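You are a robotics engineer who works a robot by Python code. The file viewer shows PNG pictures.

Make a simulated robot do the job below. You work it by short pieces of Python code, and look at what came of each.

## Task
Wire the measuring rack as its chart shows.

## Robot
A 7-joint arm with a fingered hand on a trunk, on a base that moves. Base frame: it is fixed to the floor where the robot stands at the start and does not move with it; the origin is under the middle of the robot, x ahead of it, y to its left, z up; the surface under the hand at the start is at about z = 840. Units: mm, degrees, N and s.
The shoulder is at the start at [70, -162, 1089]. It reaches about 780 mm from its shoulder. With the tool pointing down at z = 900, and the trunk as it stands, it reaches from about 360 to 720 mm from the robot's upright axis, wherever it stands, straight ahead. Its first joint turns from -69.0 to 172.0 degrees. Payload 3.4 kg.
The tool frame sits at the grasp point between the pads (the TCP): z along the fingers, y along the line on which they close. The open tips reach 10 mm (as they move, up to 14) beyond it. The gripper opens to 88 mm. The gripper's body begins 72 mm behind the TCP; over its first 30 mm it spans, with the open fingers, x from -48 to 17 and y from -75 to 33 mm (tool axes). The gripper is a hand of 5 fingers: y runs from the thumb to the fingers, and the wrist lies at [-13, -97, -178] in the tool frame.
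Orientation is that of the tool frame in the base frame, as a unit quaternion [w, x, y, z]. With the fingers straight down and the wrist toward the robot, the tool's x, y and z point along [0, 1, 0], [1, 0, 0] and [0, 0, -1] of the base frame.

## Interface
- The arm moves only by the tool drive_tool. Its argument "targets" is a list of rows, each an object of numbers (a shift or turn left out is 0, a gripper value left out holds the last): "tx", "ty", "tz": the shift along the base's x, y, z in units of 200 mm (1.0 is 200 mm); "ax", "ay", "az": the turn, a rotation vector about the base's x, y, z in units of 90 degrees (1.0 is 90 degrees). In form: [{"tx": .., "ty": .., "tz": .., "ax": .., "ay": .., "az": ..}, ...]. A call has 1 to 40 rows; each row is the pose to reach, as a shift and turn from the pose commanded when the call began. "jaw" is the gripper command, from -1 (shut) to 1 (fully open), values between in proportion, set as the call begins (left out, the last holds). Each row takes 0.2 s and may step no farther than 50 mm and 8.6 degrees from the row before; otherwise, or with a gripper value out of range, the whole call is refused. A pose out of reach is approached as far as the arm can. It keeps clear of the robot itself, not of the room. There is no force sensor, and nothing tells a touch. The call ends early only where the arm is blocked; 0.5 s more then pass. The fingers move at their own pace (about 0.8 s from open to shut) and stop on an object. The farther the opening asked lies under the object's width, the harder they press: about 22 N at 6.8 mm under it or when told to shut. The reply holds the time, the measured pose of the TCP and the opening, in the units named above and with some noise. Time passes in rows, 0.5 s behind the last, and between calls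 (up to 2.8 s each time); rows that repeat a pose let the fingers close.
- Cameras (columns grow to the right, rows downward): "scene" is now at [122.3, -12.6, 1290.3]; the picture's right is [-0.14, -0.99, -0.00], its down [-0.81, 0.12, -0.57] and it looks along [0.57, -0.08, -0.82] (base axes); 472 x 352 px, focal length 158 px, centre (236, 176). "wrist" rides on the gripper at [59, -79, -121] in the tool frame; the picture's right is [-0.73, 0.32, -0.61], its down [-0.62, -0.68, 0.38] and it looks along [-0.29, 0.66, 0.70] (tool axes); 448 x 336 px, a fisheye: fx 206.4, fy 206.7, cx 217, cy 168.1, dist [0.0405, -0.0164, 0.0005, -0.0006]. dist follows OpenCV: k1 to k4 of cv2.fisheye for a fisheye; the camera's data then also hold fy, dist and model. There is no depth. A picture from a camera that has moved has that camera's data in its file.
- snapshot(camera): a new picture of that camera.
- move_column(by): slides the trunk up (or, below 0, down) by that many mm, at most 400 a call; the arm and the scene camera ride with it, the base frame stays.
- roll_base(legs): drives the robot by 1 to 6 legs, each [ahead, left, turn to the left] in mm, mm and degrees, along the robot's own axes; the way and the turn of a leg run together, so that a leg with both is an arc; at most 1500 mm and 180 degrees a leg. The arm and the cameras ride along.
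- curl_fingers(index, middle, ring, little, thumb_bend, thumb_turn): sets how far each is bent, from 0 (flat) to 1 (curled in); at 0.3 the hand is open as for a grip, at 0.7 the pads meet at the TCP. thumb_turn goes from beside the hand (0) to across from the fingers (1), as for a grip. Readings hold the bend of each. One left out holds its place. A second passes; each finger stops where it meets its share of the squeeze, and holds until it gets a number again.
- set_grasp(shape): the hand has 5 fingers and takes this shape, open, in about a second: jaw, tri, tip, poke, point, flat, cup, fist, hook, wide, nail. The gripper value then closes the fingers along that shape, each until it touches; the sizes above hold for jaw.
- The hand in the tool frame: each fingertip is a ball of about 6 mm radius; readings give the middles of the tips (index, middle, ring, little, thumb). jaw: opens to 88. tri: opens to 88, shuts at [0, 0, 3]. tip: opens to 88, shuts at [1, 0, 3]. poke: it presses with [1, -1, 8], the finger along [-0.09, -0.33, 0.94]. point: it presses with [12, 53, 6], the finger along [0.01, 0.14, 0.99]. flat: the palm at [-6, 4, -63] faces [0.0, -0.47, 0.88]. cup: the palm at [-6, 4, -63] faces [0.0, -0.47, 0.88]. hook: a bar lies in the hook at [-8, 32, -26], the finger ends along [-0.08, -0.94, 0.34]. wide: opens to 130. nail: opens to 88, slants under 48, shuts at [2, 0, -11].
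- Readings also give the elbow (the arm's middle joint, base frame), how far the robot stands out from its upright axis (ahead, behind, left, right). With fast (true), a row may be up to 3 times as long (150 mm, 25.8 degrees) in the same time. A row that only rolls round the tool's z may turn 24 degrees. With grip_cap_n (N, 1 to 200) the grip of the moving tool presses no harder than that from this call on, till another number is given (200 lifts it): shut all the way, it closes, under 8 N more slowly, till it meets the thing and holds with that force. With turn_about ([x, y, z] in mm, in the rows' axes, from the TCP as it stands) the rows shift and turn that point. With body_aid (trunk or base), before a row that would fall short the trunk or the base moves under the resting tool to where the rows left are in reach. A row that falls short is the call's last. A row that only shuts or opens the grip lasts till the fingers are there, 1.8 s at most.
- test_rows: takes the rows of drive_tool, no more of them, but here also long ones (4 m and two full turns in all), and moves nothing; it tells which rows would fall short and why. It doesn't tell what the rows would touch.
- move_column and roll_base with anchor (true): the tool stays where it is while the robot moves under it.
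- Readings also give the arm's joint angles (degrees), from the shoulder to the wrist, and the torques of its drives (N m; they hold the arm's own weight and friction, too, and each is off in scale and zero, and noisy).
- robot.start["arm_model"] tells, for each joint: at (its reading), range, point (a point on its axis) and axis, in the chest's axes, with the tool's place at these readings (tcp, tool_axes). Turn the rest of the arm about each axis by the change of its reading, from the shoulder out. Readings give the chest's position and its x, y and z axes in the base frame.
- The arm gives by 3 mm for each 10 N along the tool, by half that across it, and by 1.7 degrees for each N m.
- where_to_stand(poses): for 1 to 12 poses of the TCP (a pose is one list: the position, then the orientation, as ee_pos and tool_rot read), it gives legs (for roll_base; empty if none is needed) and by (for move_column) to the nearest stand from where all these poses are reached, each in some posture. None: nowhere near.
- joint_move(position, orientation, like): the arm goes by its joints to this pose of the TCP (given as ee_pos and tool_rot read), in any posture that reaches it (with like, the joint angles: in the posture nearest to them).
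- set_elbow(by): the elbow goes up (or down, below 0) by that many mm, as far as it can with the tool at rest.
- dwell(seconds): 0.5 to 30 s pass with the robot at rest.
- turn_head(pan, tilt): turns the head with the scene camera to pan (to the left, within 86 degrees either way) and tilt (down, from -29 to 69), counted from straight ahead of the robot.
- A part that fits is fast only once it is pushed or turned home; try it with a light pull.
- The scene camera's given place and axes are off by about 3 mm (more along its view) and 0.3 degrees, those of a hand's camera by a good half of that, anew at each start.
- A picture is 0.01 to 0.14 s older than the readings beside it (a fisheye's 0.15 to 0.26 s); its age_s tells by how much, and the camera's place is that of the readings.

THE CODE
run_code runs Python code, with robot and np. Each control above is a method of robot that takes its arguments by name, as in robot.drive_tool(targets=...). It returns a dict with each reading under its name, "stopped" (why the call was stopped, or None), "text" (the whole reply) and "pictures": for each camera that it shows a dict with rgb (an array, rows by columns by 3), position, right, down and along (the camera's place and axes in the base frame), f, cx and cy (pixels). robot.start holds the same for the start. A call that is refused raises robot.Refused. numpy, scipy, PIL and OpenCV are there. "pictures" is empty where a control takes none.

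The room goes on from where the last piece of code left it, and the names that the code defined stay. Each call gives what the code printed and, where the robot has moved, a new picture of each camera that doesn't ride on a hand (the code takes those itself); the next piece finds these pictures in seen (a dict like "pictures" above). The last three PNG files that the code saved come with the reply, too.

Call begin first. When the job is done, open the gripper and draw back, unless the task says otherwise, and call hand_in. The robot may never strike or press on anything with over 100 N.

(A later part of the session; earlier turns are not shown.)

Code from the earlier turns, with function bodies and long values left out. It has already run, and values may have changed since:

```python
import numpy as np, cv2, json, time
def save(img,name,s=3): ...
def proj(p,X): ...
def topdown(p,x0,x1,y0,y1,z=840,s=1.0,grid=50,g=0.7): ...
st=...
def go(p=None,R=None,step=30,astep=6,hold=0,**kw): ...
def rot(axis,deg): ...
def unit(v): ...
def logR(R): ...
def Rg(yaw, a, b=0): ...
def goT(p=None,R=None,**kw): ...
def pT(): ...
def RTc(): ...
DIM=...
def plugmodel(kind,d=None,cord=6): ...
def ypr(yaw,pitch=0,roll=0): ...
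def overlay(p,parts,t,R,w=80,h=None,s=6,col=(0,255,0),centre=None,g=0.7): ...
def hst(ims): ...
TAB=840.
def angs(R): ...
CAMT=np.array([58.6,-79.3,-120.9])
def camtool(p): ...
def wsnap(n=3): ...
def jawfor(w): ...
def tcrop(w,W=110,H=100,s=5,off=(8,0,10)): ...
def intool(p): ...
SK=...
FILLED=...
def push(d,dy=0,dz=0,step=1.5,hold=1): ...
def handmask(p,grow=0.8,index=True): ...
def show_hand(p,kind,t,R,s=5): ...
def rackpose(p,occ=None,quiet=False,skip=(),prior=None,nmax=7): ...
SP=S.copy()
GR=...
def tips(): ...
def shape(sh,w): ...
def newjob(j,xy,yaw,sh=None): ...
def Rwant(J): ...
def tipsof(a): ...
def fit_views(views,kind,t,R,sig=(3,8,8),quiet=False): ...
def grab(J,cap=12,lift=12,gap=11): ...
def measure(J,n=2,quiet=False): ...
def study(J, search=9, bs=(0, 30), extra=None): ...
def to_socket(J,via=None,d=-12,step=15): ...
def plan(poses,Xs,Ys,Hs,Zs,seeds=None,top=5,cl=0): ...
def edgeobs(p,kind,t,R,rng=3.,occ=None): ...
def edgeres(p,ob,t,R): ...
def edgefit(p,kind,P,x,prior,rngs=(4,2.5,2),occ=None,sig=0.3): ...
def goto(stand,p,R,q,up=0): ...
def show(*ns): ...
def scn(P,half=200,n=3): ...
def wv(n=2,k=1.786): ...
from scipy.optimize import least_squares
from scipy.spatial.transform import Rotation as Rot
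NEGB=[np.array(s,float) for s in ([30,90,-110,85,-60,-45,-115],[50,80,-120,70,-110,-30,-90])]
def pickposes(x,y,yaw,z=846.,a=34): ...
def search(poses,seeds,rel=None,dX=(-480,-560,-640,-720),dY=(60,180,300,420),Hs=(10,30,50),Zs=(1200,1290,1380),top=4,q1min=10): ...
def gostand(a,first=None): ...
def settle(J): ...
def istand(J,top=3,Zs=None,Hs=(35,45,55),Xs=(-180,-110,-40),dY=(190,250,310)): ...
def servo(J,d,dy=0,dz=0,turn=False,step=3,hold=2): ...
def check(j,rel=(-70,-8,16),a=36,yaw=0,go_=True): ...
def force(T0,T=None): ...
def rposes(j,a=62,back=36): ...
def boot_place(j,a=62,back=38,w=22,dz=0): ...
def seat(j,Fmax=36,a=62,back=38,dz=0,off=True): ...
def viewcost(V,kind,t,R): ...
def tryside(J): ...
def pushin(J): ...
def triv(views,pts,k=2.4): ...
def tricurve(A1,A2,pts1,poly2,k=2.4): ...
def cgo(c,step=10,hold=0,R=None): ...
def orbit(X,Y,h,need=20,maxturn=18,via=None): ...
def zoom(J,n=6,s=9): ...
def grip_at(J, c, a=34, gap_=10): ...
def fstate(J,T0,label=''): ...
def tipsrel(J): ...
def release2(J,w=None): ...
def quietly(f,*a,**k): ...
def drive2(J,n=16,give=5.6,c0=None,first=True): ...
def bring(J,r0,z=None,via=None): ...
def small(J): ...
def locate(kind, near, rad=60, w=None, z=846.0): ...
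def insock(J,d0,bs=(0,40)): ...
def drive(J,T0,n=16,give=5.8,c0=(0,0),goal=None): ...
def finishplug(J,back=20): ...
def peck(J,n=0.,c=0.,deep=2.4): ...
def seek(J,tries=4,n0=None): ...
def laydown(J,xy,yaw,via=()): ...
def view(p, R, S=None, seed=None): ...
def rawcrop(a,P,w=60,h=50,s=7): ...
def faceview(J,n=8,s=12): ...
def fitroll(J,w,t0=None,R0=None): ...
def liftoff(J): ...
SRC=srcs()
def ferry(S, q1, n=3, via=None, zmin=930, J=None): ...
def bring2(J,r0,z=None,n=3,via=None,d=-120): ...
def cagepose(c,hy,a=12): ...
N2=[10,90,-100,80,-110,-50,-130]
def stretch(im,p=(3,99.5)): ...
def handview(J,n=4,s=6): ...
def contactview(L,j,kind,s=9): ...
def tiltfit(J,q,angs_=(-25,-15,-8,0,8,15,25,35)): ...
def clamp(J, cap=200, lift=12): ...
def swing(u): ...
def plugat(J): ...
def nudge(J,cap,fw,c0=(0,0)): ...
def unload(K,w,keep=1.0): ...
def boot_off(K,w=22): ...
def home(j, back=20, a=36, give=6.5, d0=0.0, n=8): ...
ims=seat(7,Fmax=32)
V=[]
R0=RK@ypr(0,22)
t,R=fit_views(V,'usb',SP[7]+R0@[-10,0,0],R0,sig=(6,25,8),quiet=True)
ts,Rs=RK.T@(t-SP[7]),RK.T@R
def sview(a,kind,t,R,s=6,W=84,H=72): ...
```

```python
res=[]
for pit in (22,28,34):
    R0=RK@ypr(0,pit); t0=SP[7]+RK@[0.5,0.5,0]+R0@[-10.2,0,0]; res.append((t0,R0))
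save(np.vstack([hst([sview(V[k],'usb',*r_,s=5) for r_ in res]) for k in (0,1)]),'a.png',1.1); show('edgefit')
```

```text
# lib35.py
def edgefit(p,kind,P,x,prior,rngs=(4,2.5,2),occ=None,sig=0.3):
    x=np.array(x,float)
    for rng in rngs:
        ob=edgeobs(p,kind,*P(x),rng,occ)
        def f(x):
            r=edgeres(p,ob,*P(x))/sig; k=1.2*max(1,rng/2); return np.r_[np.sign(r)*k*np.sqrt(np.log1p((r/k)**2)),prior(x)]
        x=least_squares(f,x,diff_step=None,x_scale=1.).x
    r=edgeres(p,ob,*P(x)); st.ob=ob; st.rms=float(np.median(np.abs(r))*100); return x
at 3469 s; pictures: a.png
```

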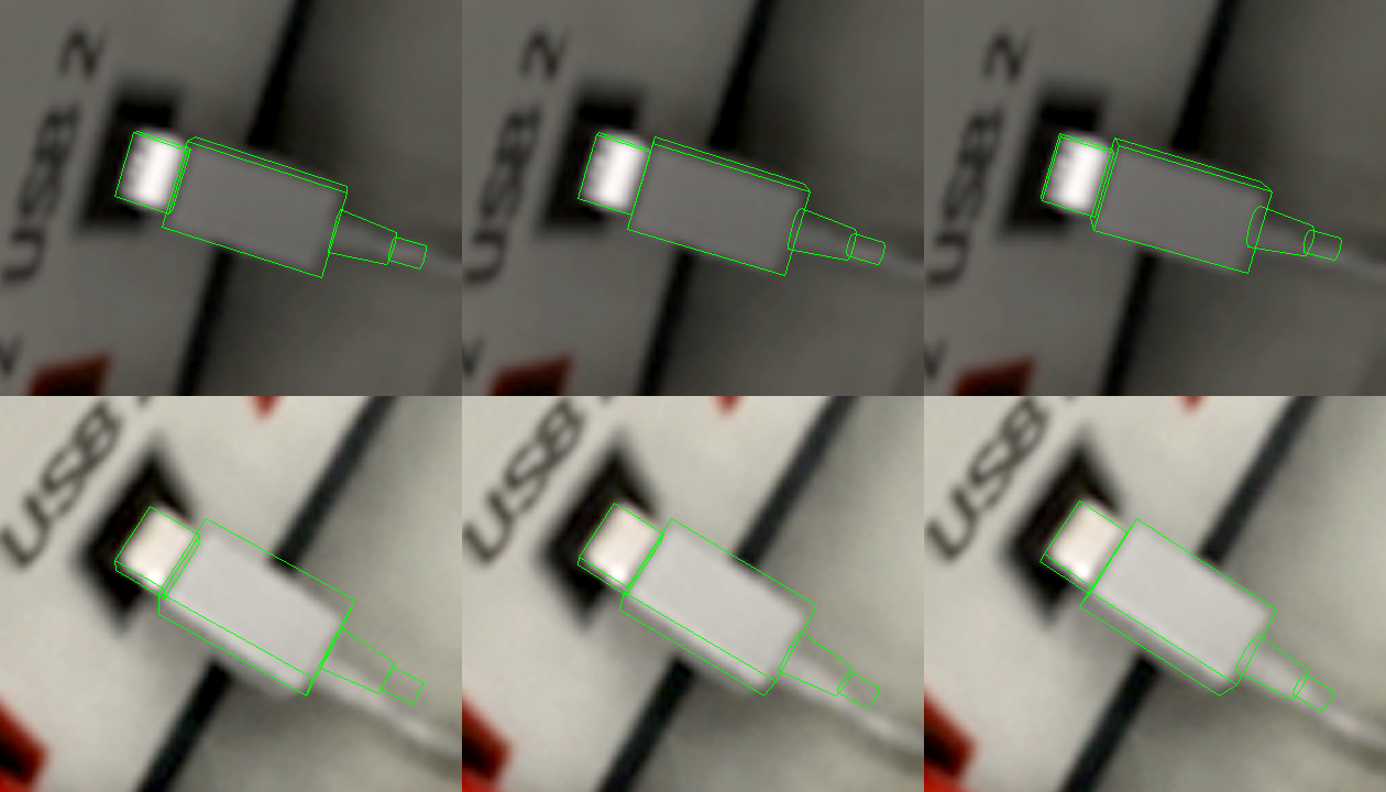

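```python
src='''
def edgeviews(V,kind,t,R,sig=(1.5,1.5,1.5,8,8,5),rngs=(3,2.5,2)):
    tip=np.array([DIM[kind][3],0,0]); T=t+R@tip
    def P(x):
        R1=R@ypr(x[3],x[4],x[5]); return T+x[:3]-R1@tip,R1
    x=np.zeros(6)
    for rng in rngs:
        obs=[edgeobs(a,kind,*P(x),rng,handmask(a,1.5)) for a in V]
        def f(x):
            r=np.concatenate([edgeres(a,ob,*P(x)) for a,ob in zip(V,obs)])/0.5; k=1.2*max(1,rng/2); return np.r_[np.sign(r)*k*np.sqrt(np.log1p((r/k)**2)),x/sig]
        x=least_squares(f,x).x
    return P(x)
'''
open('lib79.py','w').write(src); exec(src)
R0=RK@ypr(0,36); t,R=edgeviews(V,'usb',SP[7]+RK@[0.3,0.5,0]+R0@[-10.2,0,0],R0); ts,Rs=RK.T@(t-SP[7]),RK.T@R
print(ts.round(1),angs(Rs).round(1),'tip',(ts+Rs@[10.2,0,0]).round(1))
save(hst([sview(a,'usb',t,R) for a in V]),'a.png',1.3)
```

```text
[-6.1  0.4 -5.4] [-2.3 33.3  0.9] tip [2.4 0.  0.2]
at 3469 s; pictures: a.png
```

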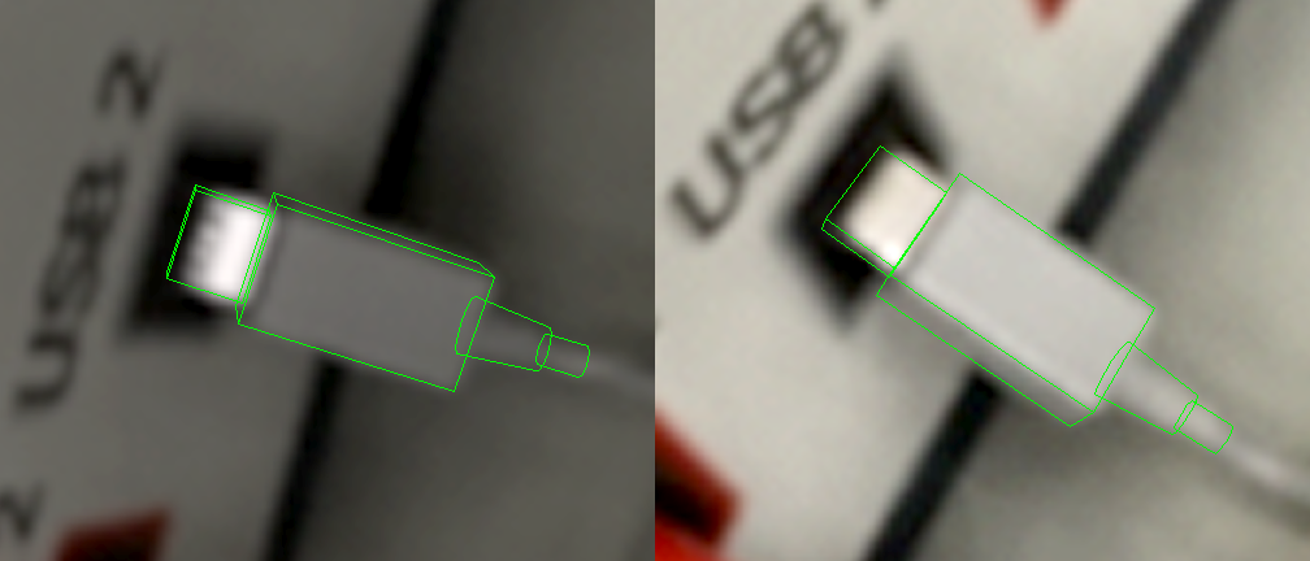

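```python
src='''
def plugat(J):
    tt,Rt=camtool(J.a); return RK.T@(tt+Rt@(J.th+J.Rh@[-J.back,0,0])-SP[J.j])
def tiltposes(j,t,R,back,a=33):
    Rs=RK.T@R; y,pit=angs(Rs)[:2]; Rh=RK@Rg(y,min(a+pit,67)); ph=t-back*R[:,0]-Rh@GR['nail']['P']; T=t+DIM[SK[j]][3]*R[:,0]; D0=logR(RK@(RK@ypr(y,pit)).T)
    def sw(u):
        D=Rot.from_rotvec(D0*u).as_matrix(); return T+D@(ph-T),D@Rh
    return [(ph+[-45,0,60],Rh),(ph,Rh),sw(.5),sw(1),(sw(1)[0]+[16,0,0],sw(1)[1])]
def around(j,t,R,back,a=33,dz=0.):
    J=newjob(j,(0,0),0,'nail'); ph,Rh=tiltposes(j,t,R,back,a)[1]; up=R[:,2] if R[2,2]>0 else -R[:,2]; ph=ph+up*dz; rp=lambda n:rackpose(wsnap(n),quiet=True,skip=(j,))
    goT(ph+[-22,0,26],Rh,step=12,astep=6,hold=2,quiet=True,jaw=jawfor(DIM[J.kind][1]+11)); o=rp(2)['off']
    goT(ph-o+up*13-R[:,0]*3,step=6,hold=2,quiet=True,free=False); o=rp(2)['off']
    goT(ph-o+up*2,step=3,hold=2,quiet=True,free=False); o=(rp(3)['off']*2+o)/3
    goT(ph-o,step=2,hold=2,quiet=True,free=False); A=rp(3); tt,Rt=camtool(A); J.t,J.R=t,R; J.a=A; J.off0=(A['off']+o)/2
    print('tips in plug',(R.T@(tt+Rt@tipsof(A).mean(0)-t)).round(1),A['off'].round(1)); return J,sview(A,J.kind,t,R,s=5)
def takeit(J,cap):
    go(hold=4,jaw=-1,grip_cap_n=5,quiet=True,free=False)
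    if cap>5: go(hold=2,jaw=-1,grip_cap_n=cap,quiet=True,free=False)
    w=wsnap(4); A=rackpose(w,quiet=True,skip=(J.j,)); tt,Rt=camtool(A); t,R=J.t,J.R
    J.th0,J.Rh0=Rt.T@(t-tt),Rt.T@R; J.th,J.Rh=J.th0,J.Rh0; J.w0=w; cc=J.Rh0.T@(tipsof(w).mean(0)-J.th0); J.back=-cc[0]; J.c0=cc; J.x2=None; J.xe=None; J.log=[]; J.post=None; J.a=A; J.off=A['off']
    print(tips(),'pinch in plug',cc.round(1)); return sview(A,J.kind,t,R,s=5)
def swingup(J,x1=0.9,n=6):
    tl=J.th0+J.Rh0@[DIM[J.kind][3],0,0]; tt,Rs0=camtool(J.a); x0=(RK.T@(tt+Rs0@tl-SP[J.j]))[0]; lg=logR(Rwant(J)@Rs0.T); ims=[]
    for u in np.arange(1,n+1)/n:
        tt,Rt=camtool(J.a); Rn=Rot.from_rotvec(lg*u).as_matrix()@Rs0; goal=SP[J.j]+RK@np.array([x0+0.3+(x1-x0-0.3)*u,0,0])
        Rc=Rn@Rt.T@RTc(); goT(pT()+RTc()@tl+(goal-(tt+Rt@tl))-Rc@tl,Rc,step=1.5,astep=2,hold=1,quiet=True,free=False); measure(J,n=2); ims.append(contactview(J.log[-1],J.j,J.kind,s=6))
    return ims
'''
open('lib80.py','w').write(src); exec(src)
t=t-R[:,0]*0.6
goT(pT()+[-20,0,30],step=15,quiet=True)
P=tiltposes(7,t,R,20); r=plan(P,(-200,-180),(290,310),(62,66),(1060,),[[24,114,-90,83,-159,44,37]],top=2,cl=-30)
goto(r[0][2],*P[0],r[0][3][0])
J,im=around(7,t,R,20,dz=-0.5); save(im,'a.png',1.3)
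```

```text
22.8 -2 (-180, 290, 66, 1060) [   1  121  -68   94 -139   58   39] [ -10  107  -57   75 -140   55   35] [ -13  114  -58   73 -115   44    9] [-12 114 -54  62 -87  47 -32] [-15 110 -48  54 -87  49 -37]
22.8 -2 (-180, 310, 66, 1060) [   4  121  -73   93 -141   56   40] [  -5  107  -64   74 -141   53   36] [  -9  113  -62   72 -116   41    8] [ -9 113 -59  60 -86  45 -34] [-11 109 -52  52 -85  48 -40]
stand [-180.  288.   66. 1062.] tcp [580. 117. 950.] q [   4.  123.  -69.   95. -139.   58.   37.]
tips in plug [-19.8  -3.9   0.5] [-0.2 -0.6  0.2]
at 3481 s; pictures: scene, a.png
```

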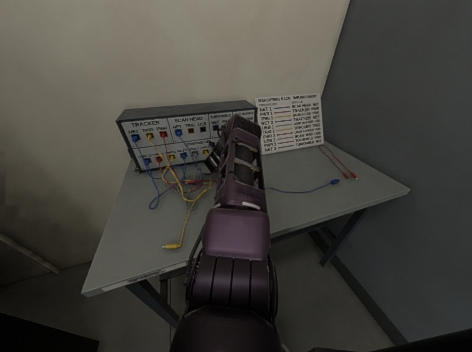

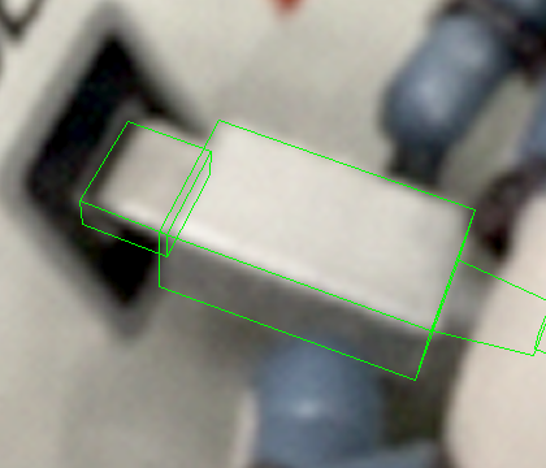

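```python
i0=takeit(J,200); ims=swingup(J,x1=1.8)
print(tips(),tipsrel(J).round(1),plugat(J).round(1),J.a['position'].round()); save(hst(ims),'a.png',1); save(hst([i0,handview(J,n=2,s=5)]),'b.png',1)
```

```text
ix [3.2, 10.0, -9.9] th [2.1, -14.9, -10.7] d 24.9 w 10.2 pinch in plug [-19.4  -1.4   0. ]
  tip [ 0.5  0.1 -0.1] ang [ 1. 30. -1.] trk [-1.6 -0.9 -0.1] dp [-1.6 -0.9 -0.3  2.5  1.9] off [-1.  -1.2 -0.4] n 5
  tip [ 0.8  0.7 -0.1] ang [-0. 24. -0.] trk [-1.5 -0.9  0.2] dp [-1.5 -0.9 -0.1  1.4  2.1] off [-0.   0.2 -0.7] n 5
  tip [ 1.1 -0.1 -1.3] ang [ 1. 17. -1.] trk [-1.4 -1.4 -0.6] dp [-1.4 -1.4 -0.8  1.6  0.4] off [-0.5  0.9 -1.8] n 6
  tip [ 0.8 -0.5 -2. ] ang [ 1. 10. -1.] trk [-1.6 -1.3 -0.5] dp [-1.6 -1.3 -0.8  2.1 -1.4] off [-1.3  0.8 -2.5] n 6
  tip [ 0.3 -0.1 -1.7] ang [ 3.  1. -1.] trk [-1.5 -1.2 -1.1] dp [-1.5 -1.2 -0.4  2.6 -3.4] off [-0.3  0.5 -1. ] n 6
  tip [-0.9 -0.8 -2.4] ang [ 2. -2. -1.] trk [-1.7 -1.2 -0.8] dp [-1.7 -1.2 -0.3  2.5 -2. ] off [-0.7 -0.6 -1.8] n 6
ix [3.2, 10.0, -9.9] th [0.9, -13.9, -9.7] d 24.0 w 9.7 [-28.9  -2.7  -1.7] [-30.4  -2.1  -1.3] [ 597.  196. 1022.]
at 3490 s; pictures: scene, a.png, b.png
```

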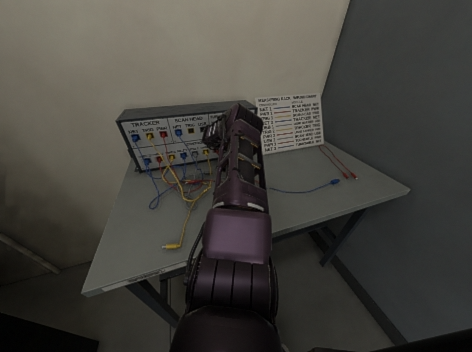

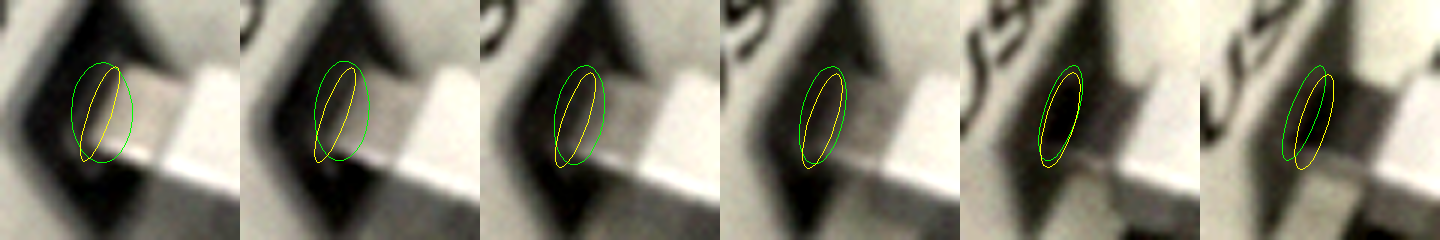

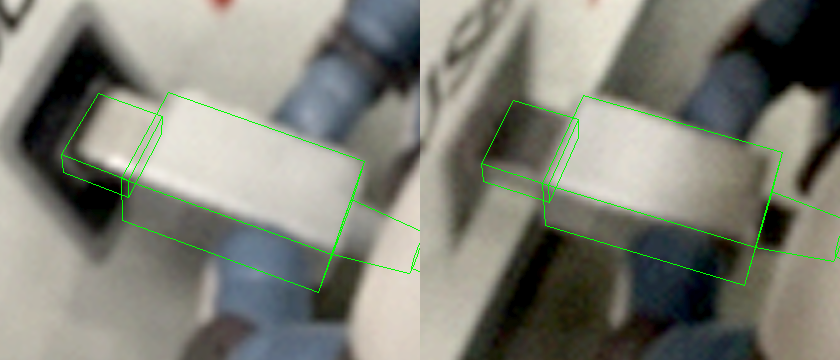

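```python
ok=seek(J,4,n0=0.8); print(ok,J.rel.round(1))
if ok: im=drive2(J); print(J.rel.round(1),J.ang.round(0),J.dp.round(1))
save(handview(J),'a.png',1.2)
```

```text
peck 0.8 0.0 IN X [-0.2, 0.5, 1.1, 1.8, 2.0, 2.8] n,c 1.1 0.7 ang [ 0. -1.  1.] dp [-1.4 -1.5 -0.5  0.4 -0.5]
True [ 2.8 -0.3 -1.7]
fingers slide
depth/give(y,z) 3.0/0.9(-0.7,-0.4) 3.2/2.6(-0.6,-0.2) 3.9/3.0(-0.7,0.2) 4.8/2.8(-0.4,1.7) 6.7/3.0(-0.1,1.2) 8.9/3.5(0.6,0.4) 9.0/4.9(0.0,0.6) 9.0/5.2(-0.1,0.5) 8.8/5.1(-0.3,0.4) 8.9/5.2(-0.3,1.0) 8.9/5.1(-0.1,1.3) ix [2.3, 11.4, -10.0] th [-2.3, -12.0, -12.5] d 24.0 w 10.4
[8.9 2.8 1.7] [4. 1. 3.] [-8.6 -2.8 -0.9  4.7  1.4]
at 3509 s; pictures: scene, a.png
```

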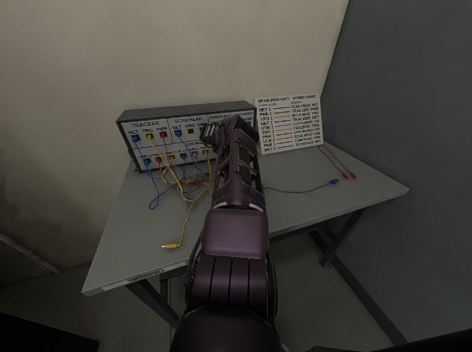

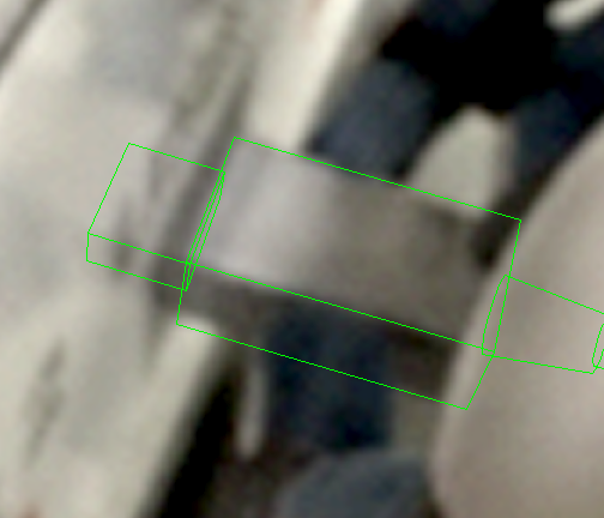

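```python
unload(J,26,1.5); ims=[stretch(check(7,(-72,-10,34))),stretch(check(7,(-40,-5,40),a=34))]
save(hst(ims),'a.png',1.5)
```

```text
USB 2 depth,across,turn [-1.23  0.73  0.2 ] n 6 off [-1.1 -0.7 -0.9]
USB 2 depth,across,turn [-1.45  0.47  0.2 ] n 6 off [-0.4 -0.6 -0.7]
at 3516 s; pictures: scene, a.png
```

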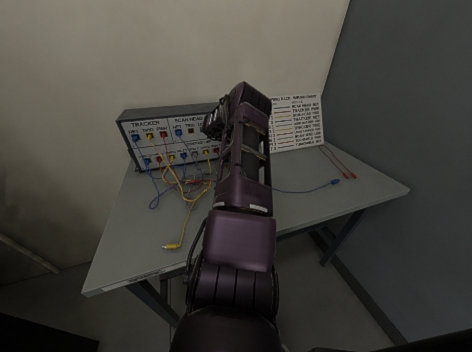

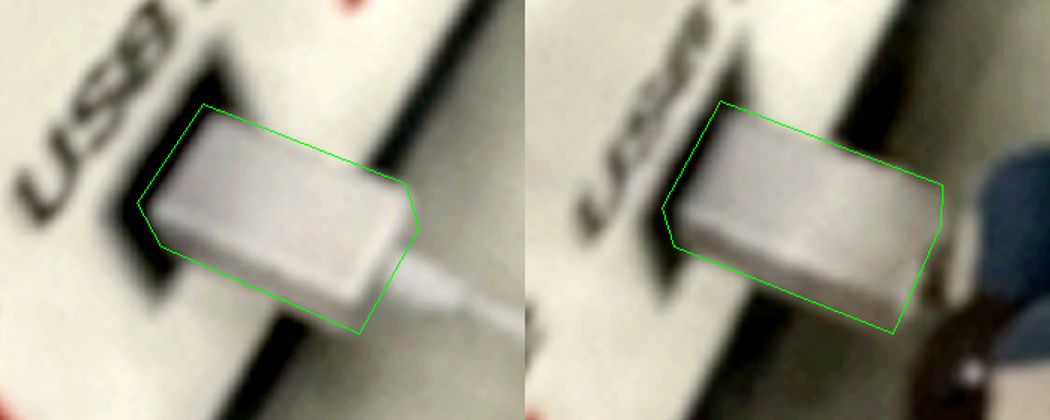

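```python
goT(pT()+[-70,0,40],step=20,quiet=True)
view(np.array([330,60,1120.]),Rg(0,40,0),S=(-300,330,50,1380))
im=wv(3); save(im,'a.png',1); A=topdown(st.w,170,660,-330,480,845,1.2,50); save(A,'b.png',1)
```

```text
at 3528 s; pictures: scene, a.png, b.png
```

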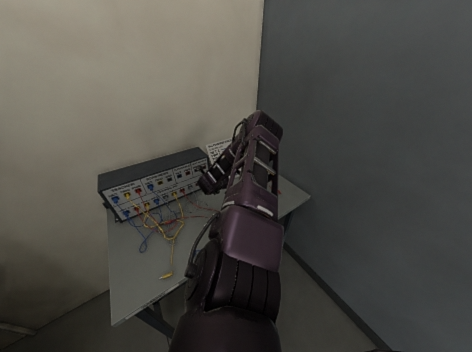

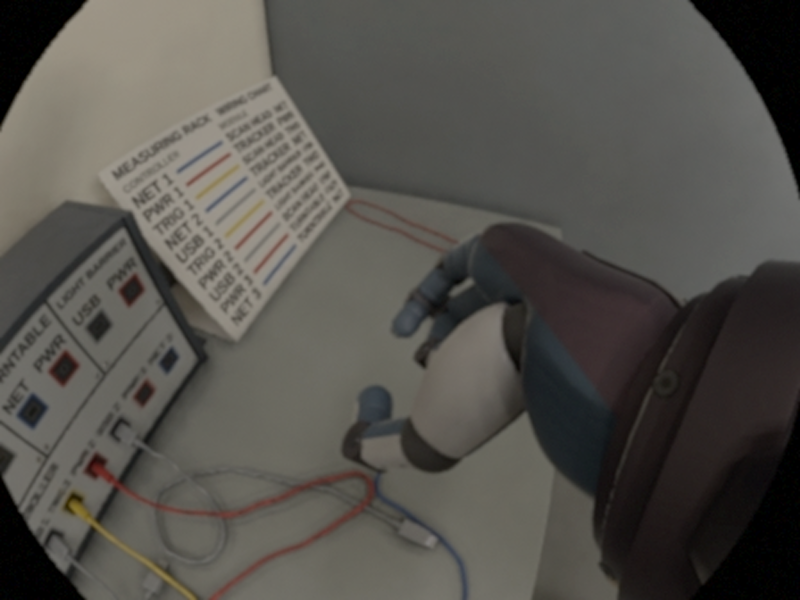

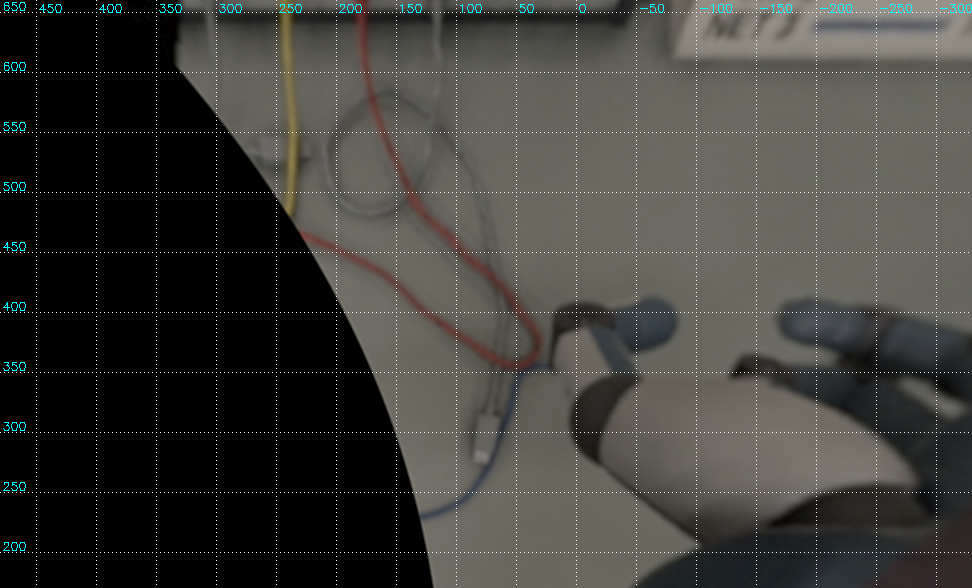

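```python
r=search(pickposes(215,285,112),[NEGB[0],N2],dX=(-480,-540,-600),dY=(-330,-250,-170),Hs=(85,95,105),Zs=(1250,1320,1390),top=3)
gostand(r[0]); shape('nail',27)
im=wv(3); save(im,'a.png',1); save(topdown(st.w,160,300,190,350,846,4,20),'b.png',1)
```

```text
24.9 42 (-306, -73, 105, 1250) [ -13  100  -81   73 -119  -33  -42] [  -6  109  -85  102  -47  -45 -124]
23.1 42 (-306, -73, 105, 1320) [  -2   86  -88   59 -126  -31  -38] [  -8   96  -82   92  -46  -45 -128]
25.5 42 (-306, -73, 105, 1250) [ -17  100  -78   73 -118  -34  -43] [  -8  109  -84  102  -47  -46 -124]
stand [-298.  -74.  106. 1249.] tcp [243. 253. 951.] q [ -12.  113.  -86.   83. -119.  -37.  -40.]
at 3538 s; pictures: scene, a.png, b.png
```

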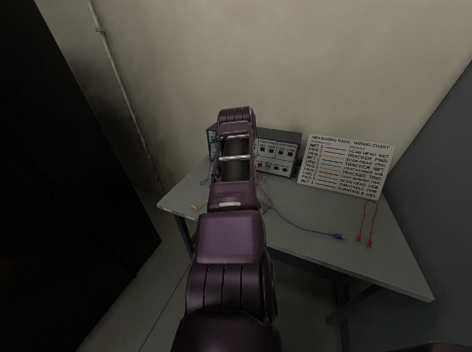

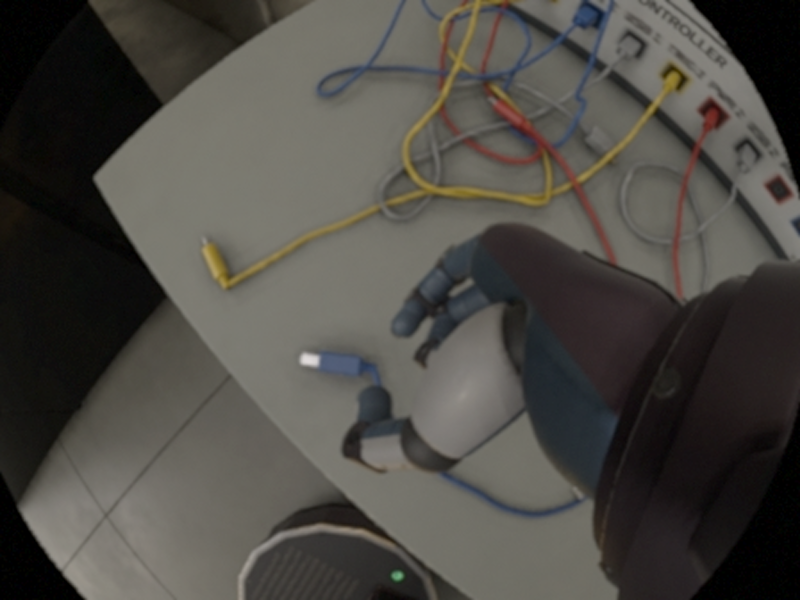

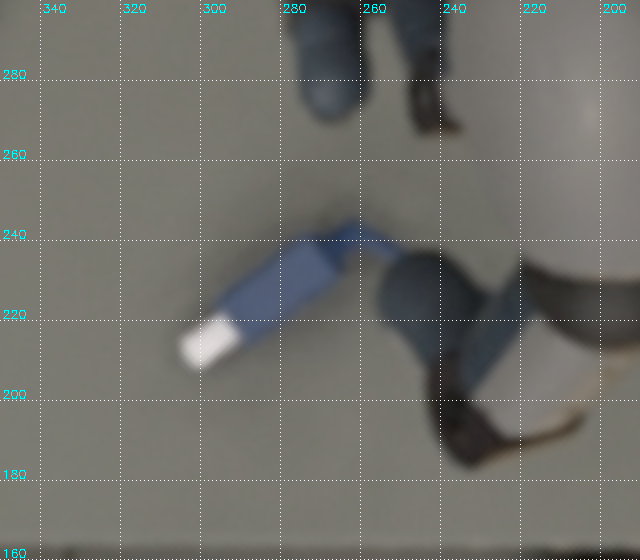

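```python
xy,yw=locate('net',(228,281),rad=45,w=st.w); print(xy,yw)
J=newjob(9,xy,yw,'nail'); J.hy=None
im=study(J,8); im2=tryside(J); print(J.t.round(1),angs(J.R).round(1),J.side[0].round(1),angs(J.side[1]).round(1))
save(np.vstack([im,im2]),'a.png',1.3)
print([k for k in SRC if 'roll' in k or 'flip' in k or 'topple' in k])
```

```text
[221.02 290.47] 125.87773562904256
views [220.  291.9 846.7] [125.9   0.8  -0.8] pinch z 846.5
views [220.  291.2 847.2] [126.3  -0.   86. ] pinch z 847.2
cost flat 4.01 side 3.04
[220.  291.9 846.7] [125.9   0.8  -0.8] [220.  291.2 847.2] [126.3  -0.   86. ]
[]
at 3541 s; pictures: scene, a.png
```

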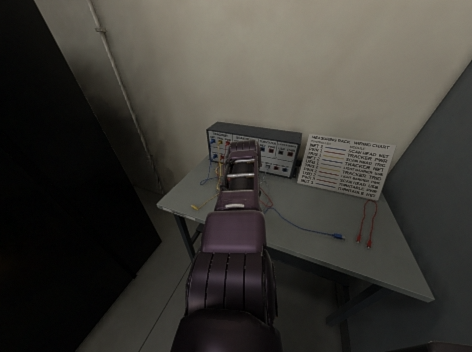

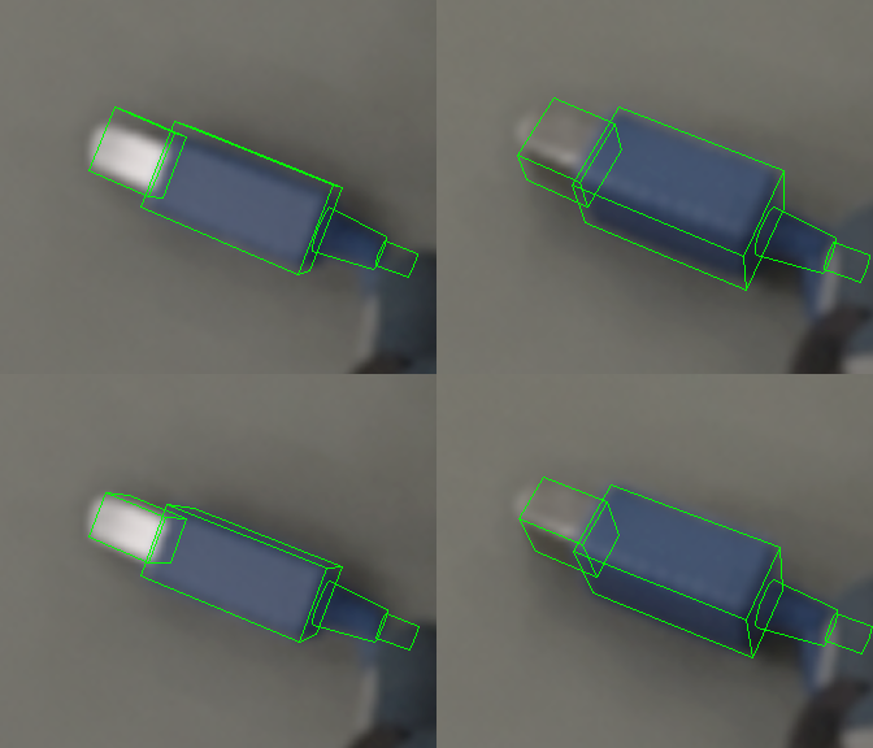

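```python
src='''
def topple(t,yaw,side=1,w=13.,a=20,back=14):
    # side=1: the thumb pushes from the left; -1: the index from the right
    shape('nail',40); Y=ypr(yaw); R=Rg(yaw,a); c=np.r_[t[:2],TAB]-back*Y[:,0]; f=np.array(st.last['fingertips'])[4 if side>0 else 0]; ims=[]
    at=lambda y,z:c+Y@[0,side*(y-6.5+w/2),z]-R@f
    goT(at(17,45),R,step=18,astep=6,hold=2,quiet=True); o=rackpose(wsnap(2),quiet=True)['off']
    goT(at(16.5,13.5)-o,step=6,hold=2,quiet=True,free=False); ims.append(tcrop(wsnap(1),s=3))
    for y,z in ((12,13.5),(6,16.5),(-1.5,19.5),(-8,20.5)):
        goT(at(y,z)-o,step=3,hold=1,quiet=True,free=False)
        if y<10: ims.append(tcrop(wsnap(1),s=3))
    goT(pT()+Y@[-25,0,25],step=10,hold=2,quiet=True,free=False); return ims
'''
open('lib81.py','w').write(src); exec(src)
ims=topple(J.side[0],126.3); save(hst(ims),'a.png',1); save(wv(2),'b.png',1)
```

```text
at 3550 s; pictures: scene, a.png, b.png
```

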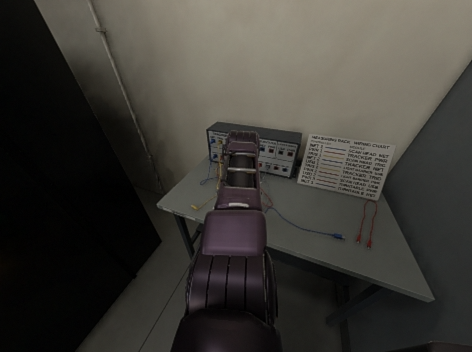

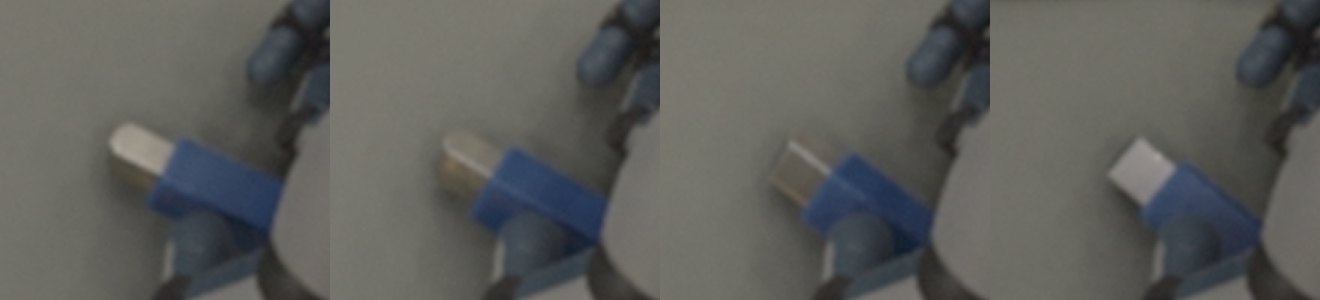

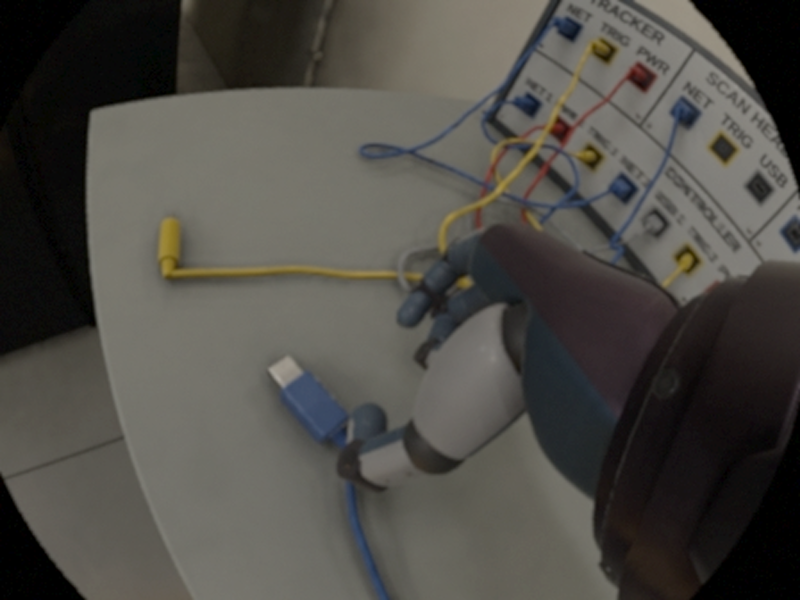

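```python
shape('nail',27); xy,yw=locate('net',(236,290),rad=45,w=st.w); print(xy,yw)
J=newjob(9,xy,yw,'nail'); J.hy=None
im=study(J,8); settle(J); print(J.t.round(1),angs(J.R).round(1),st.q.round())
J.back=20; ims=grab(J,cap=200,lift=12)
save(hst([im]+ims),'a.png',1)
```

```text
[244.56 303.73] 102.07532203172812
views [243.9 303.5 845.5] [102.4  -0.4  -5.7] pinch z 845.6
fit net [243.4 303.2 846.5] [103.   0.   0.] rms 2.2
[243.4 303.2 846.5] [103.   0.   0.] [  -8.   98.  -83.   92.  -36.  -44. -125.]
off [0.5 0.7 0. ] shut ix [3.0, 11.5, -10.1] th [2.4, -13.4, -11.8] d 25.0 w 12.4
fit net [249.1 304.  846.5] [97.1  0.   0. ] rms 4.2
pinch in plug [-19.9   0.1   0.7] in-hand a 34.1
lift trk [ 0.  -0.2 -1. ] dp [-0.   0.2  0.1  0.9  0.1] rms 5 ix [3.0, 11.5, -10.1] th [2.4, -13.4, -11.8] d 25.0 w 11.5
at 3562 s; pictures: scene, a.png
```

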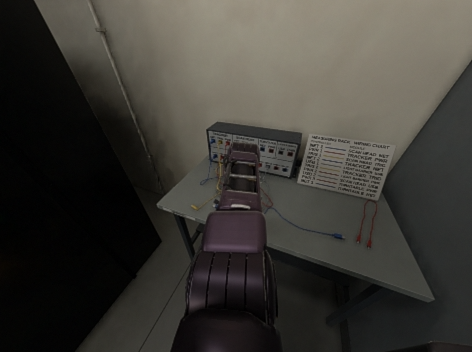

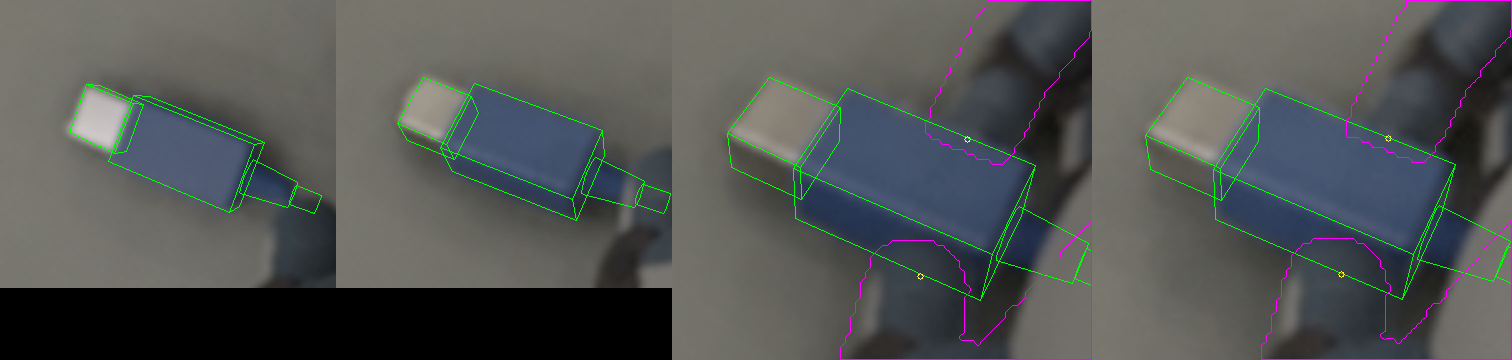

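```python
r=istand(J,Xs=(-150,-110),dY=(280,310),Hs=(48,55),Zs=(1170,1200),top=2)
bring2(J,r[0],z=1060,n=3,via=(320,20))
save(show_hand(wsnap(2),J.kind,J.th,J.Rh),'a.png',1); save(scn((400,0,840),400),'b.png',1)
```

```text
27.5 8 (-150, 291, 55, 1200) [  36  113  -88   95 -134   52   -6] [  31   88  -78   49 -121   43  -31]
27.0 8 (-150, 291, 55, 1170) [  37  117  -85   97 -131   54  -11] [  30   92  -73   54 -121   46  -33]
leg 1 [ 290.   82. 1024.] trk [ 1.5 -0.  -0.3] dp [ 1.2  1.1  1.7 -0.3 -0.9] rms 6 ix [4.1, 10.2, -9.7] th [4.5, -14.6, -10.7] d 24.8 w 12.1
leg 2 [371. -15. 990.] trk [ 0.9 -0.2  1.6] dp [ 0.6  1.3  1.8 -3.2 -3.1] rms 6 ix [1.7, 9.5, -11.4] th [4.5, -14.6, -10.7] d 24.3 w 12.0
leg 3 [489.   5. 951.] trk [ 1.  -0.3 -0.8] dp [ 0.7  1.1  1.3 -0.1 -1.3] rms 6 ix [2.8, 10.4, -10.4] th [3.1, -14.8, -10.9] d 25.2 w 10.9
[  34.  117.  -90.  103. -138.   53.    1.] [489.   5. 951.]
at 3580 s; pictures: scene, a.png, b.png
```

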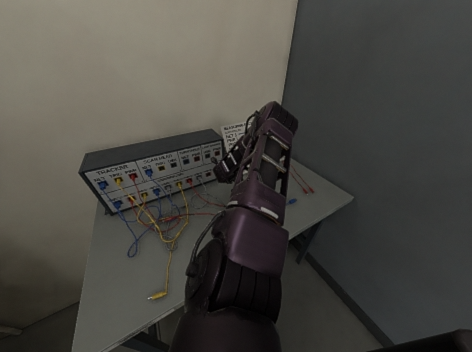

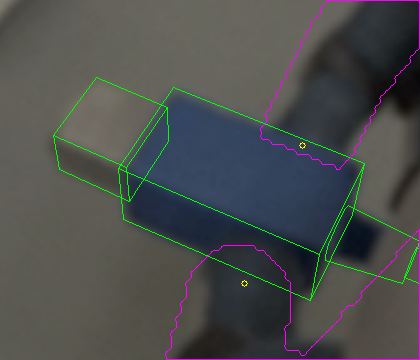

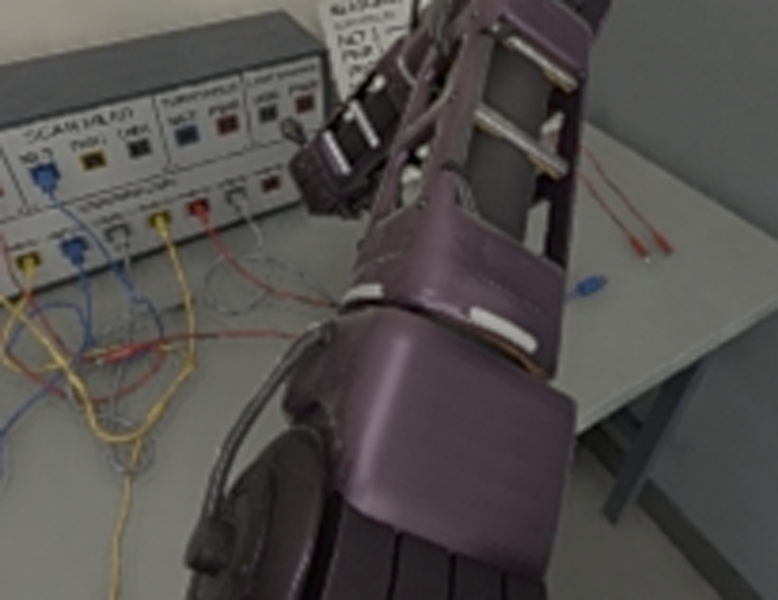

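```python
to_socket(J,d=-14); servo(J,-7,turn=True); measure(J)
ok=seek(J,4,n0=1.0); print(ok,J.rel.round(1)); ims=[handview(J,s=4)]
if ok: ims.append(drive2(J)); print(J.rel.round(1),J.ang.round(0),J.dp.round(1))
save(hst(ims),'a.png',1.2)
```

```text
tip [-15.   -0.5  -2.1] ang [ 0. -1. -1.] trk [ 1.1 -0.2 -1.8] dp [ 0.9  1.1  1.4  0.3 -1.7] off [-0.4 -0.1 -1.4] n 4
  tip [-7.3 -0.1  0.1] ang [ 0.  0. -0.] trk [ 1.2 -0.1 -1.7] dp [ 0.9  1.1  1.5  0.3 -1.7] off [-1.1 -0.1 -1.7] n 4
peck 1.0 0.0 miss X [-1.8, -1.6, -0.4, -0.5, -0.1, -0.2] n,c 0.8 -0.0 ang [ 9. -2. -8.] dp [-0.5  0.9  1.2  9.2 -4.4]
peck 2.4 0.0 mouth X [1.5, 1.4, 1.4, 1.5, 1.6, 1.7] n,c 1.6 -0.4 ang [0. 2. 1.] dp [-1.8  0.9  0.2  5.4 -3.3]
peck 2.6 0.1 mouth X [0.9, 1.2, 1.2, 1.5, 1.3, 1.4] n,c 2.5 -0.1 ang [ 2.  3. -0.] dp [-2.2  0.4  0.6  7.  -2.6]
peck 2.9 0.1 mouth X [0.9, 0.8, 1.3, 1.3, 1.2, 1.4] n,c 1.1 -0.2 ang [ 1.  1. -0.] dp [-2.7  0.6  0.9  6.4 -3.6]
False [-0.5 -0.3 -1.3]
at 3634 s; pictures: scene, a.png
```

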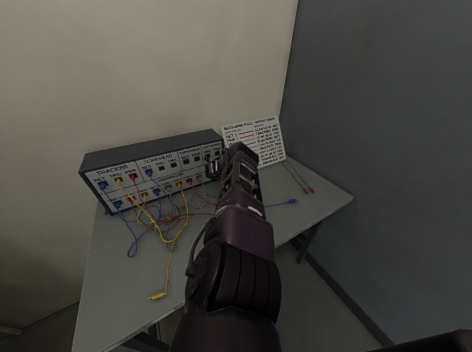

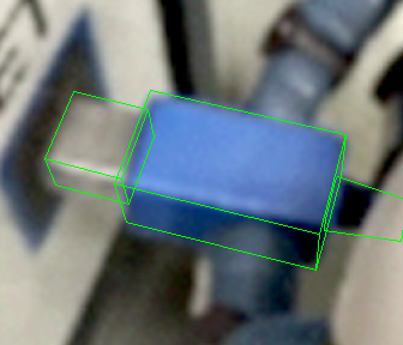

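```python
push(-7,step=3); measure(J); w=wsnap(6)
res=fitroll(J,w); print(res if not isinstance(res,np.ndarray) else res.shape)
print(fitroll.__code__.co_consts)
save(handview(J,s=6),'a.png',1.2)
```

```text
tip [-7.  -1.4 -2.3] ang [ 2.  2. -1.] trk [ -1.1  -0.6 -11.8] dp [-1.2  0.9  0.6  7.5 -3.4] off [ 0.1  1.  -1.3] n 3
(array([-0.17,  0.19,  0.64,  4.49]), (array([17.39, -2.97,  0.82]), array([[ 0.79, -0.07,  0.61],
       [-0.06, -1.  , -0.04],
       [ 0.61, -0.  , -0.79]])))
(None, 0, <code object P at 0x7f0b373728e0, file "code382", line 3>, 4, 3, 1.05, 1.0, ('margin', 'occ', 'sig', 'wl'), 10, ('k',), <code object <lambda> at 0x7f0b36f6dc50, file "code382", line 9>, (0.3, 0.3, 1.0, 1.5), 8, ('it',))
at 3635 s; pictures: scene, a.png
```

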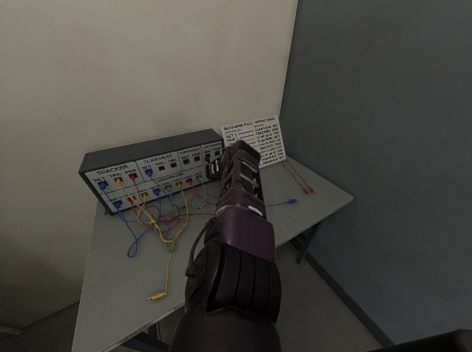

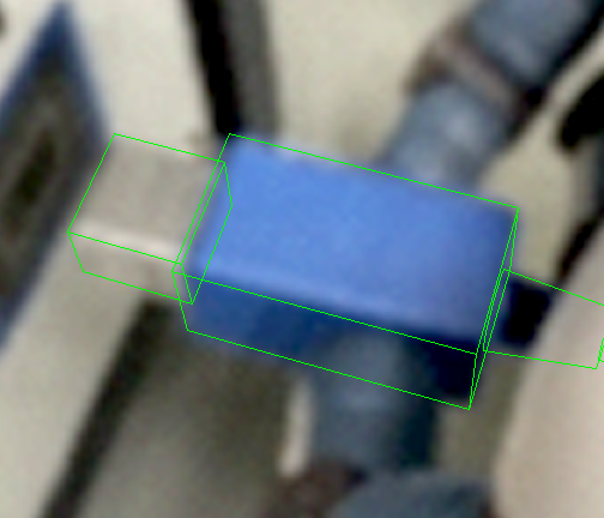

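```python
q=intool(w); b=np.array([-15.,0,0]); P0=J.th+J.Rh@b; los=unit(CAMT-P0); u=unit(np.cross(J.Rh[:,0],los)); e1=unit(np.cross(los,u))
def Pq(x):
    R=rot(los,x[2]+1e-9)@J.Rh@ypr(0,0,x[3]); return P0+e1*x[0]+u*x[1]-R@b,R
for r0 in (0,8,14):
    x=edgefit(q,'net',Pq,[0,0,0,r0],lambda x:x*[0.2,0.2,0.1,0.01],(3,2.5,2),sig=0.5); print(x.round(1),st.rms)
w2=dict(w); c=w['rgb'][150:240,130:240].astype(float); lo,hi=np.percentile(c,[1,99.5]); w2['rgb']=(np.clip((w['rgb']-lo)/(hi-lo),0,1)**0.7*255).astype(w['rgb'].dtype); q2=intool(w2)
save(hst([overlay(q2,plugmodel('net'),*Pq([x[0],x[1],x[2],r_]),80,56,6) for r_ in (4,9,14)]),'a.png',1.05)
```

```text
[-2.   0.1  1.6  4.6] 19.183287697884726
[-2.   0.1  1.6  4.6] 19.18890143620679
[-2.   0.1  1.6  4.6] 19.20148509363571
at 3635 s; pictures: a.png
```

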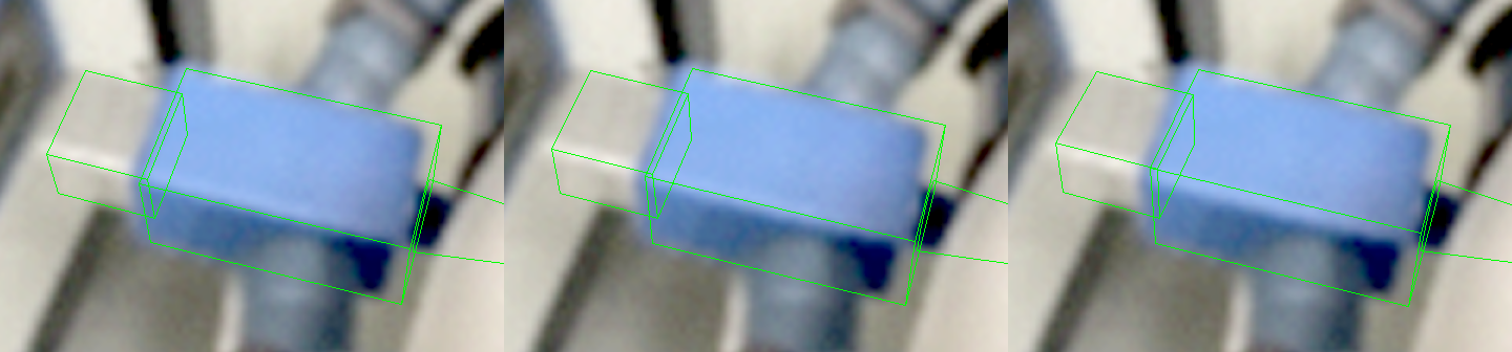

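```python
J.Rh0=J.Rh0@ypr(0,0,4.6); measure(J); servo(J,-6,turn=True); measure(J)
ok=peck(J,2.2,0.0,deep=0.9); print(ok,J.rel.round(1),tipsrel(J).round(1),plugat(J).round(1),J.a['position'].round()); ims=[handview(J,s=4)]
if ok: ims.append(drive2(J,n=12)); print(J.rel.round(1),J.ang.round(0),J.dp.round(1))
save(hst(ims),'a.png',1.2)
```

```text
tip [-7.  -1.3 -2.4] ang [2. 2. 4.] trk [ -1.1  -0.6 -11.9] dp [-1.2  1.   0.5  7.4 -4. ] off [ 0.2  0.9 -1.4] n 3
  tip [-7.3  0.2 -0.1] ang [-0. -0.  0.] trk [ -0.9  -0.6 -12.2] dp [-1.   1.   0.4  7.5 -4.2] off [-1.1  0.7 -1. ] n 4
peck 2.2 0.0 IN X [-2.0, -0.6, 0.1, 0.3, 0.5, 1.2] n,c 1.9 -0.6 ang [-0. -0.  0.] dp [-1.1  1.   0.2  7.4 -4.1]
True [ 1.2 -1.4 -1.7] [-29.2  -1.6  -2.1] [-30.7  -1.3  -1.6] [ 590.   84. 1024.]
depth/give(y,z) 1.6/-1.2(-0.9,-0.7) 2.3/-0.2(0.1,0.4) 2.9/-0.0(-0.5,1.1) 3.3/1.8(-0.9,0.6) 5.8/1.8(-0.8,0.5) 6.3/2.7(-0.6,0.9) 7.0/3.8(-0.6,0.8) 7.6/4.8(-1.0,0.6) 7.8/5.1(-1.4,1.0) 9.6/4.1(-0.7,0.5) 14.3/3.9(0.2,0.6) 14.4/5.5(0.3,0.4) ix [2.6, 11.4, -10.3] th [-1.2, -11.7, -12.3] d 23.5 w 9.9
[14.4 -1.3  2.3] [-4.  5.  5.] [-3.1 -0.4 -0.8  4.3  1.4]
at 3652 s; pictures: scene, a.png
```

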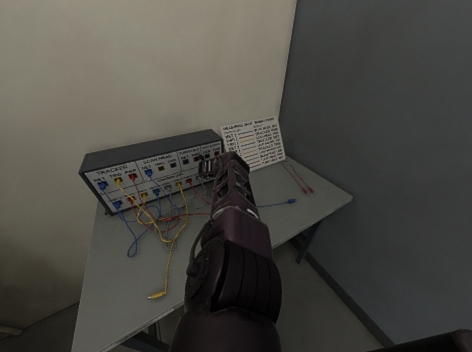

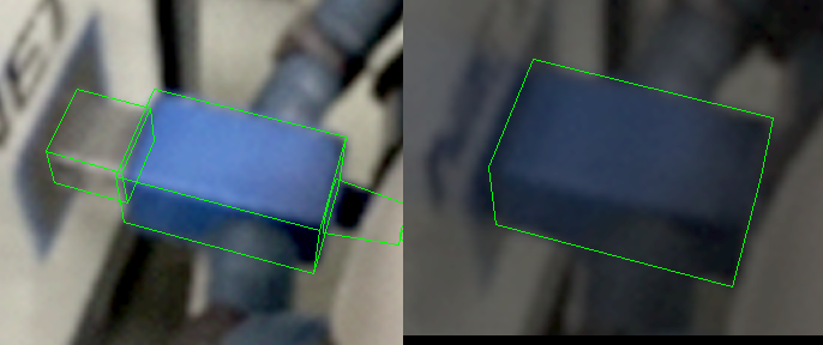

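```python
push(1.0,step=1); measure(J,n=1); print('give',(J.off0-J.a['off']).round(1))
unload(J,26,1.5); FILLED[9]=0.; ims=[stretch(check(9,(-72,-10,34))),stretch(check(9,(-45,-5,40),a=34))]
save(hst(ims),'a.png',1.5)
```

```text
tip [14.6 -1.4  2.5] ang [-4.  5.  5.] trk [-3.2 -0.2 -3.7] dp [-3.1 -0.4 -0.9  4.3  1.5] off [-8.  -2.7 -0.4] n 3
give [ 6.5  3.7 -0.4]
NET 3 depth,across,turn [ 0.27 -0.06 -1.59] n 3 off [-0.5  0.3 -1.1]
NET 3 depth,across,turn [ 0.79 -0.1  -1.62] n 3 off [-0.3  0.4 -0.7]
at 3660 s; pictures: scene, a.png
```

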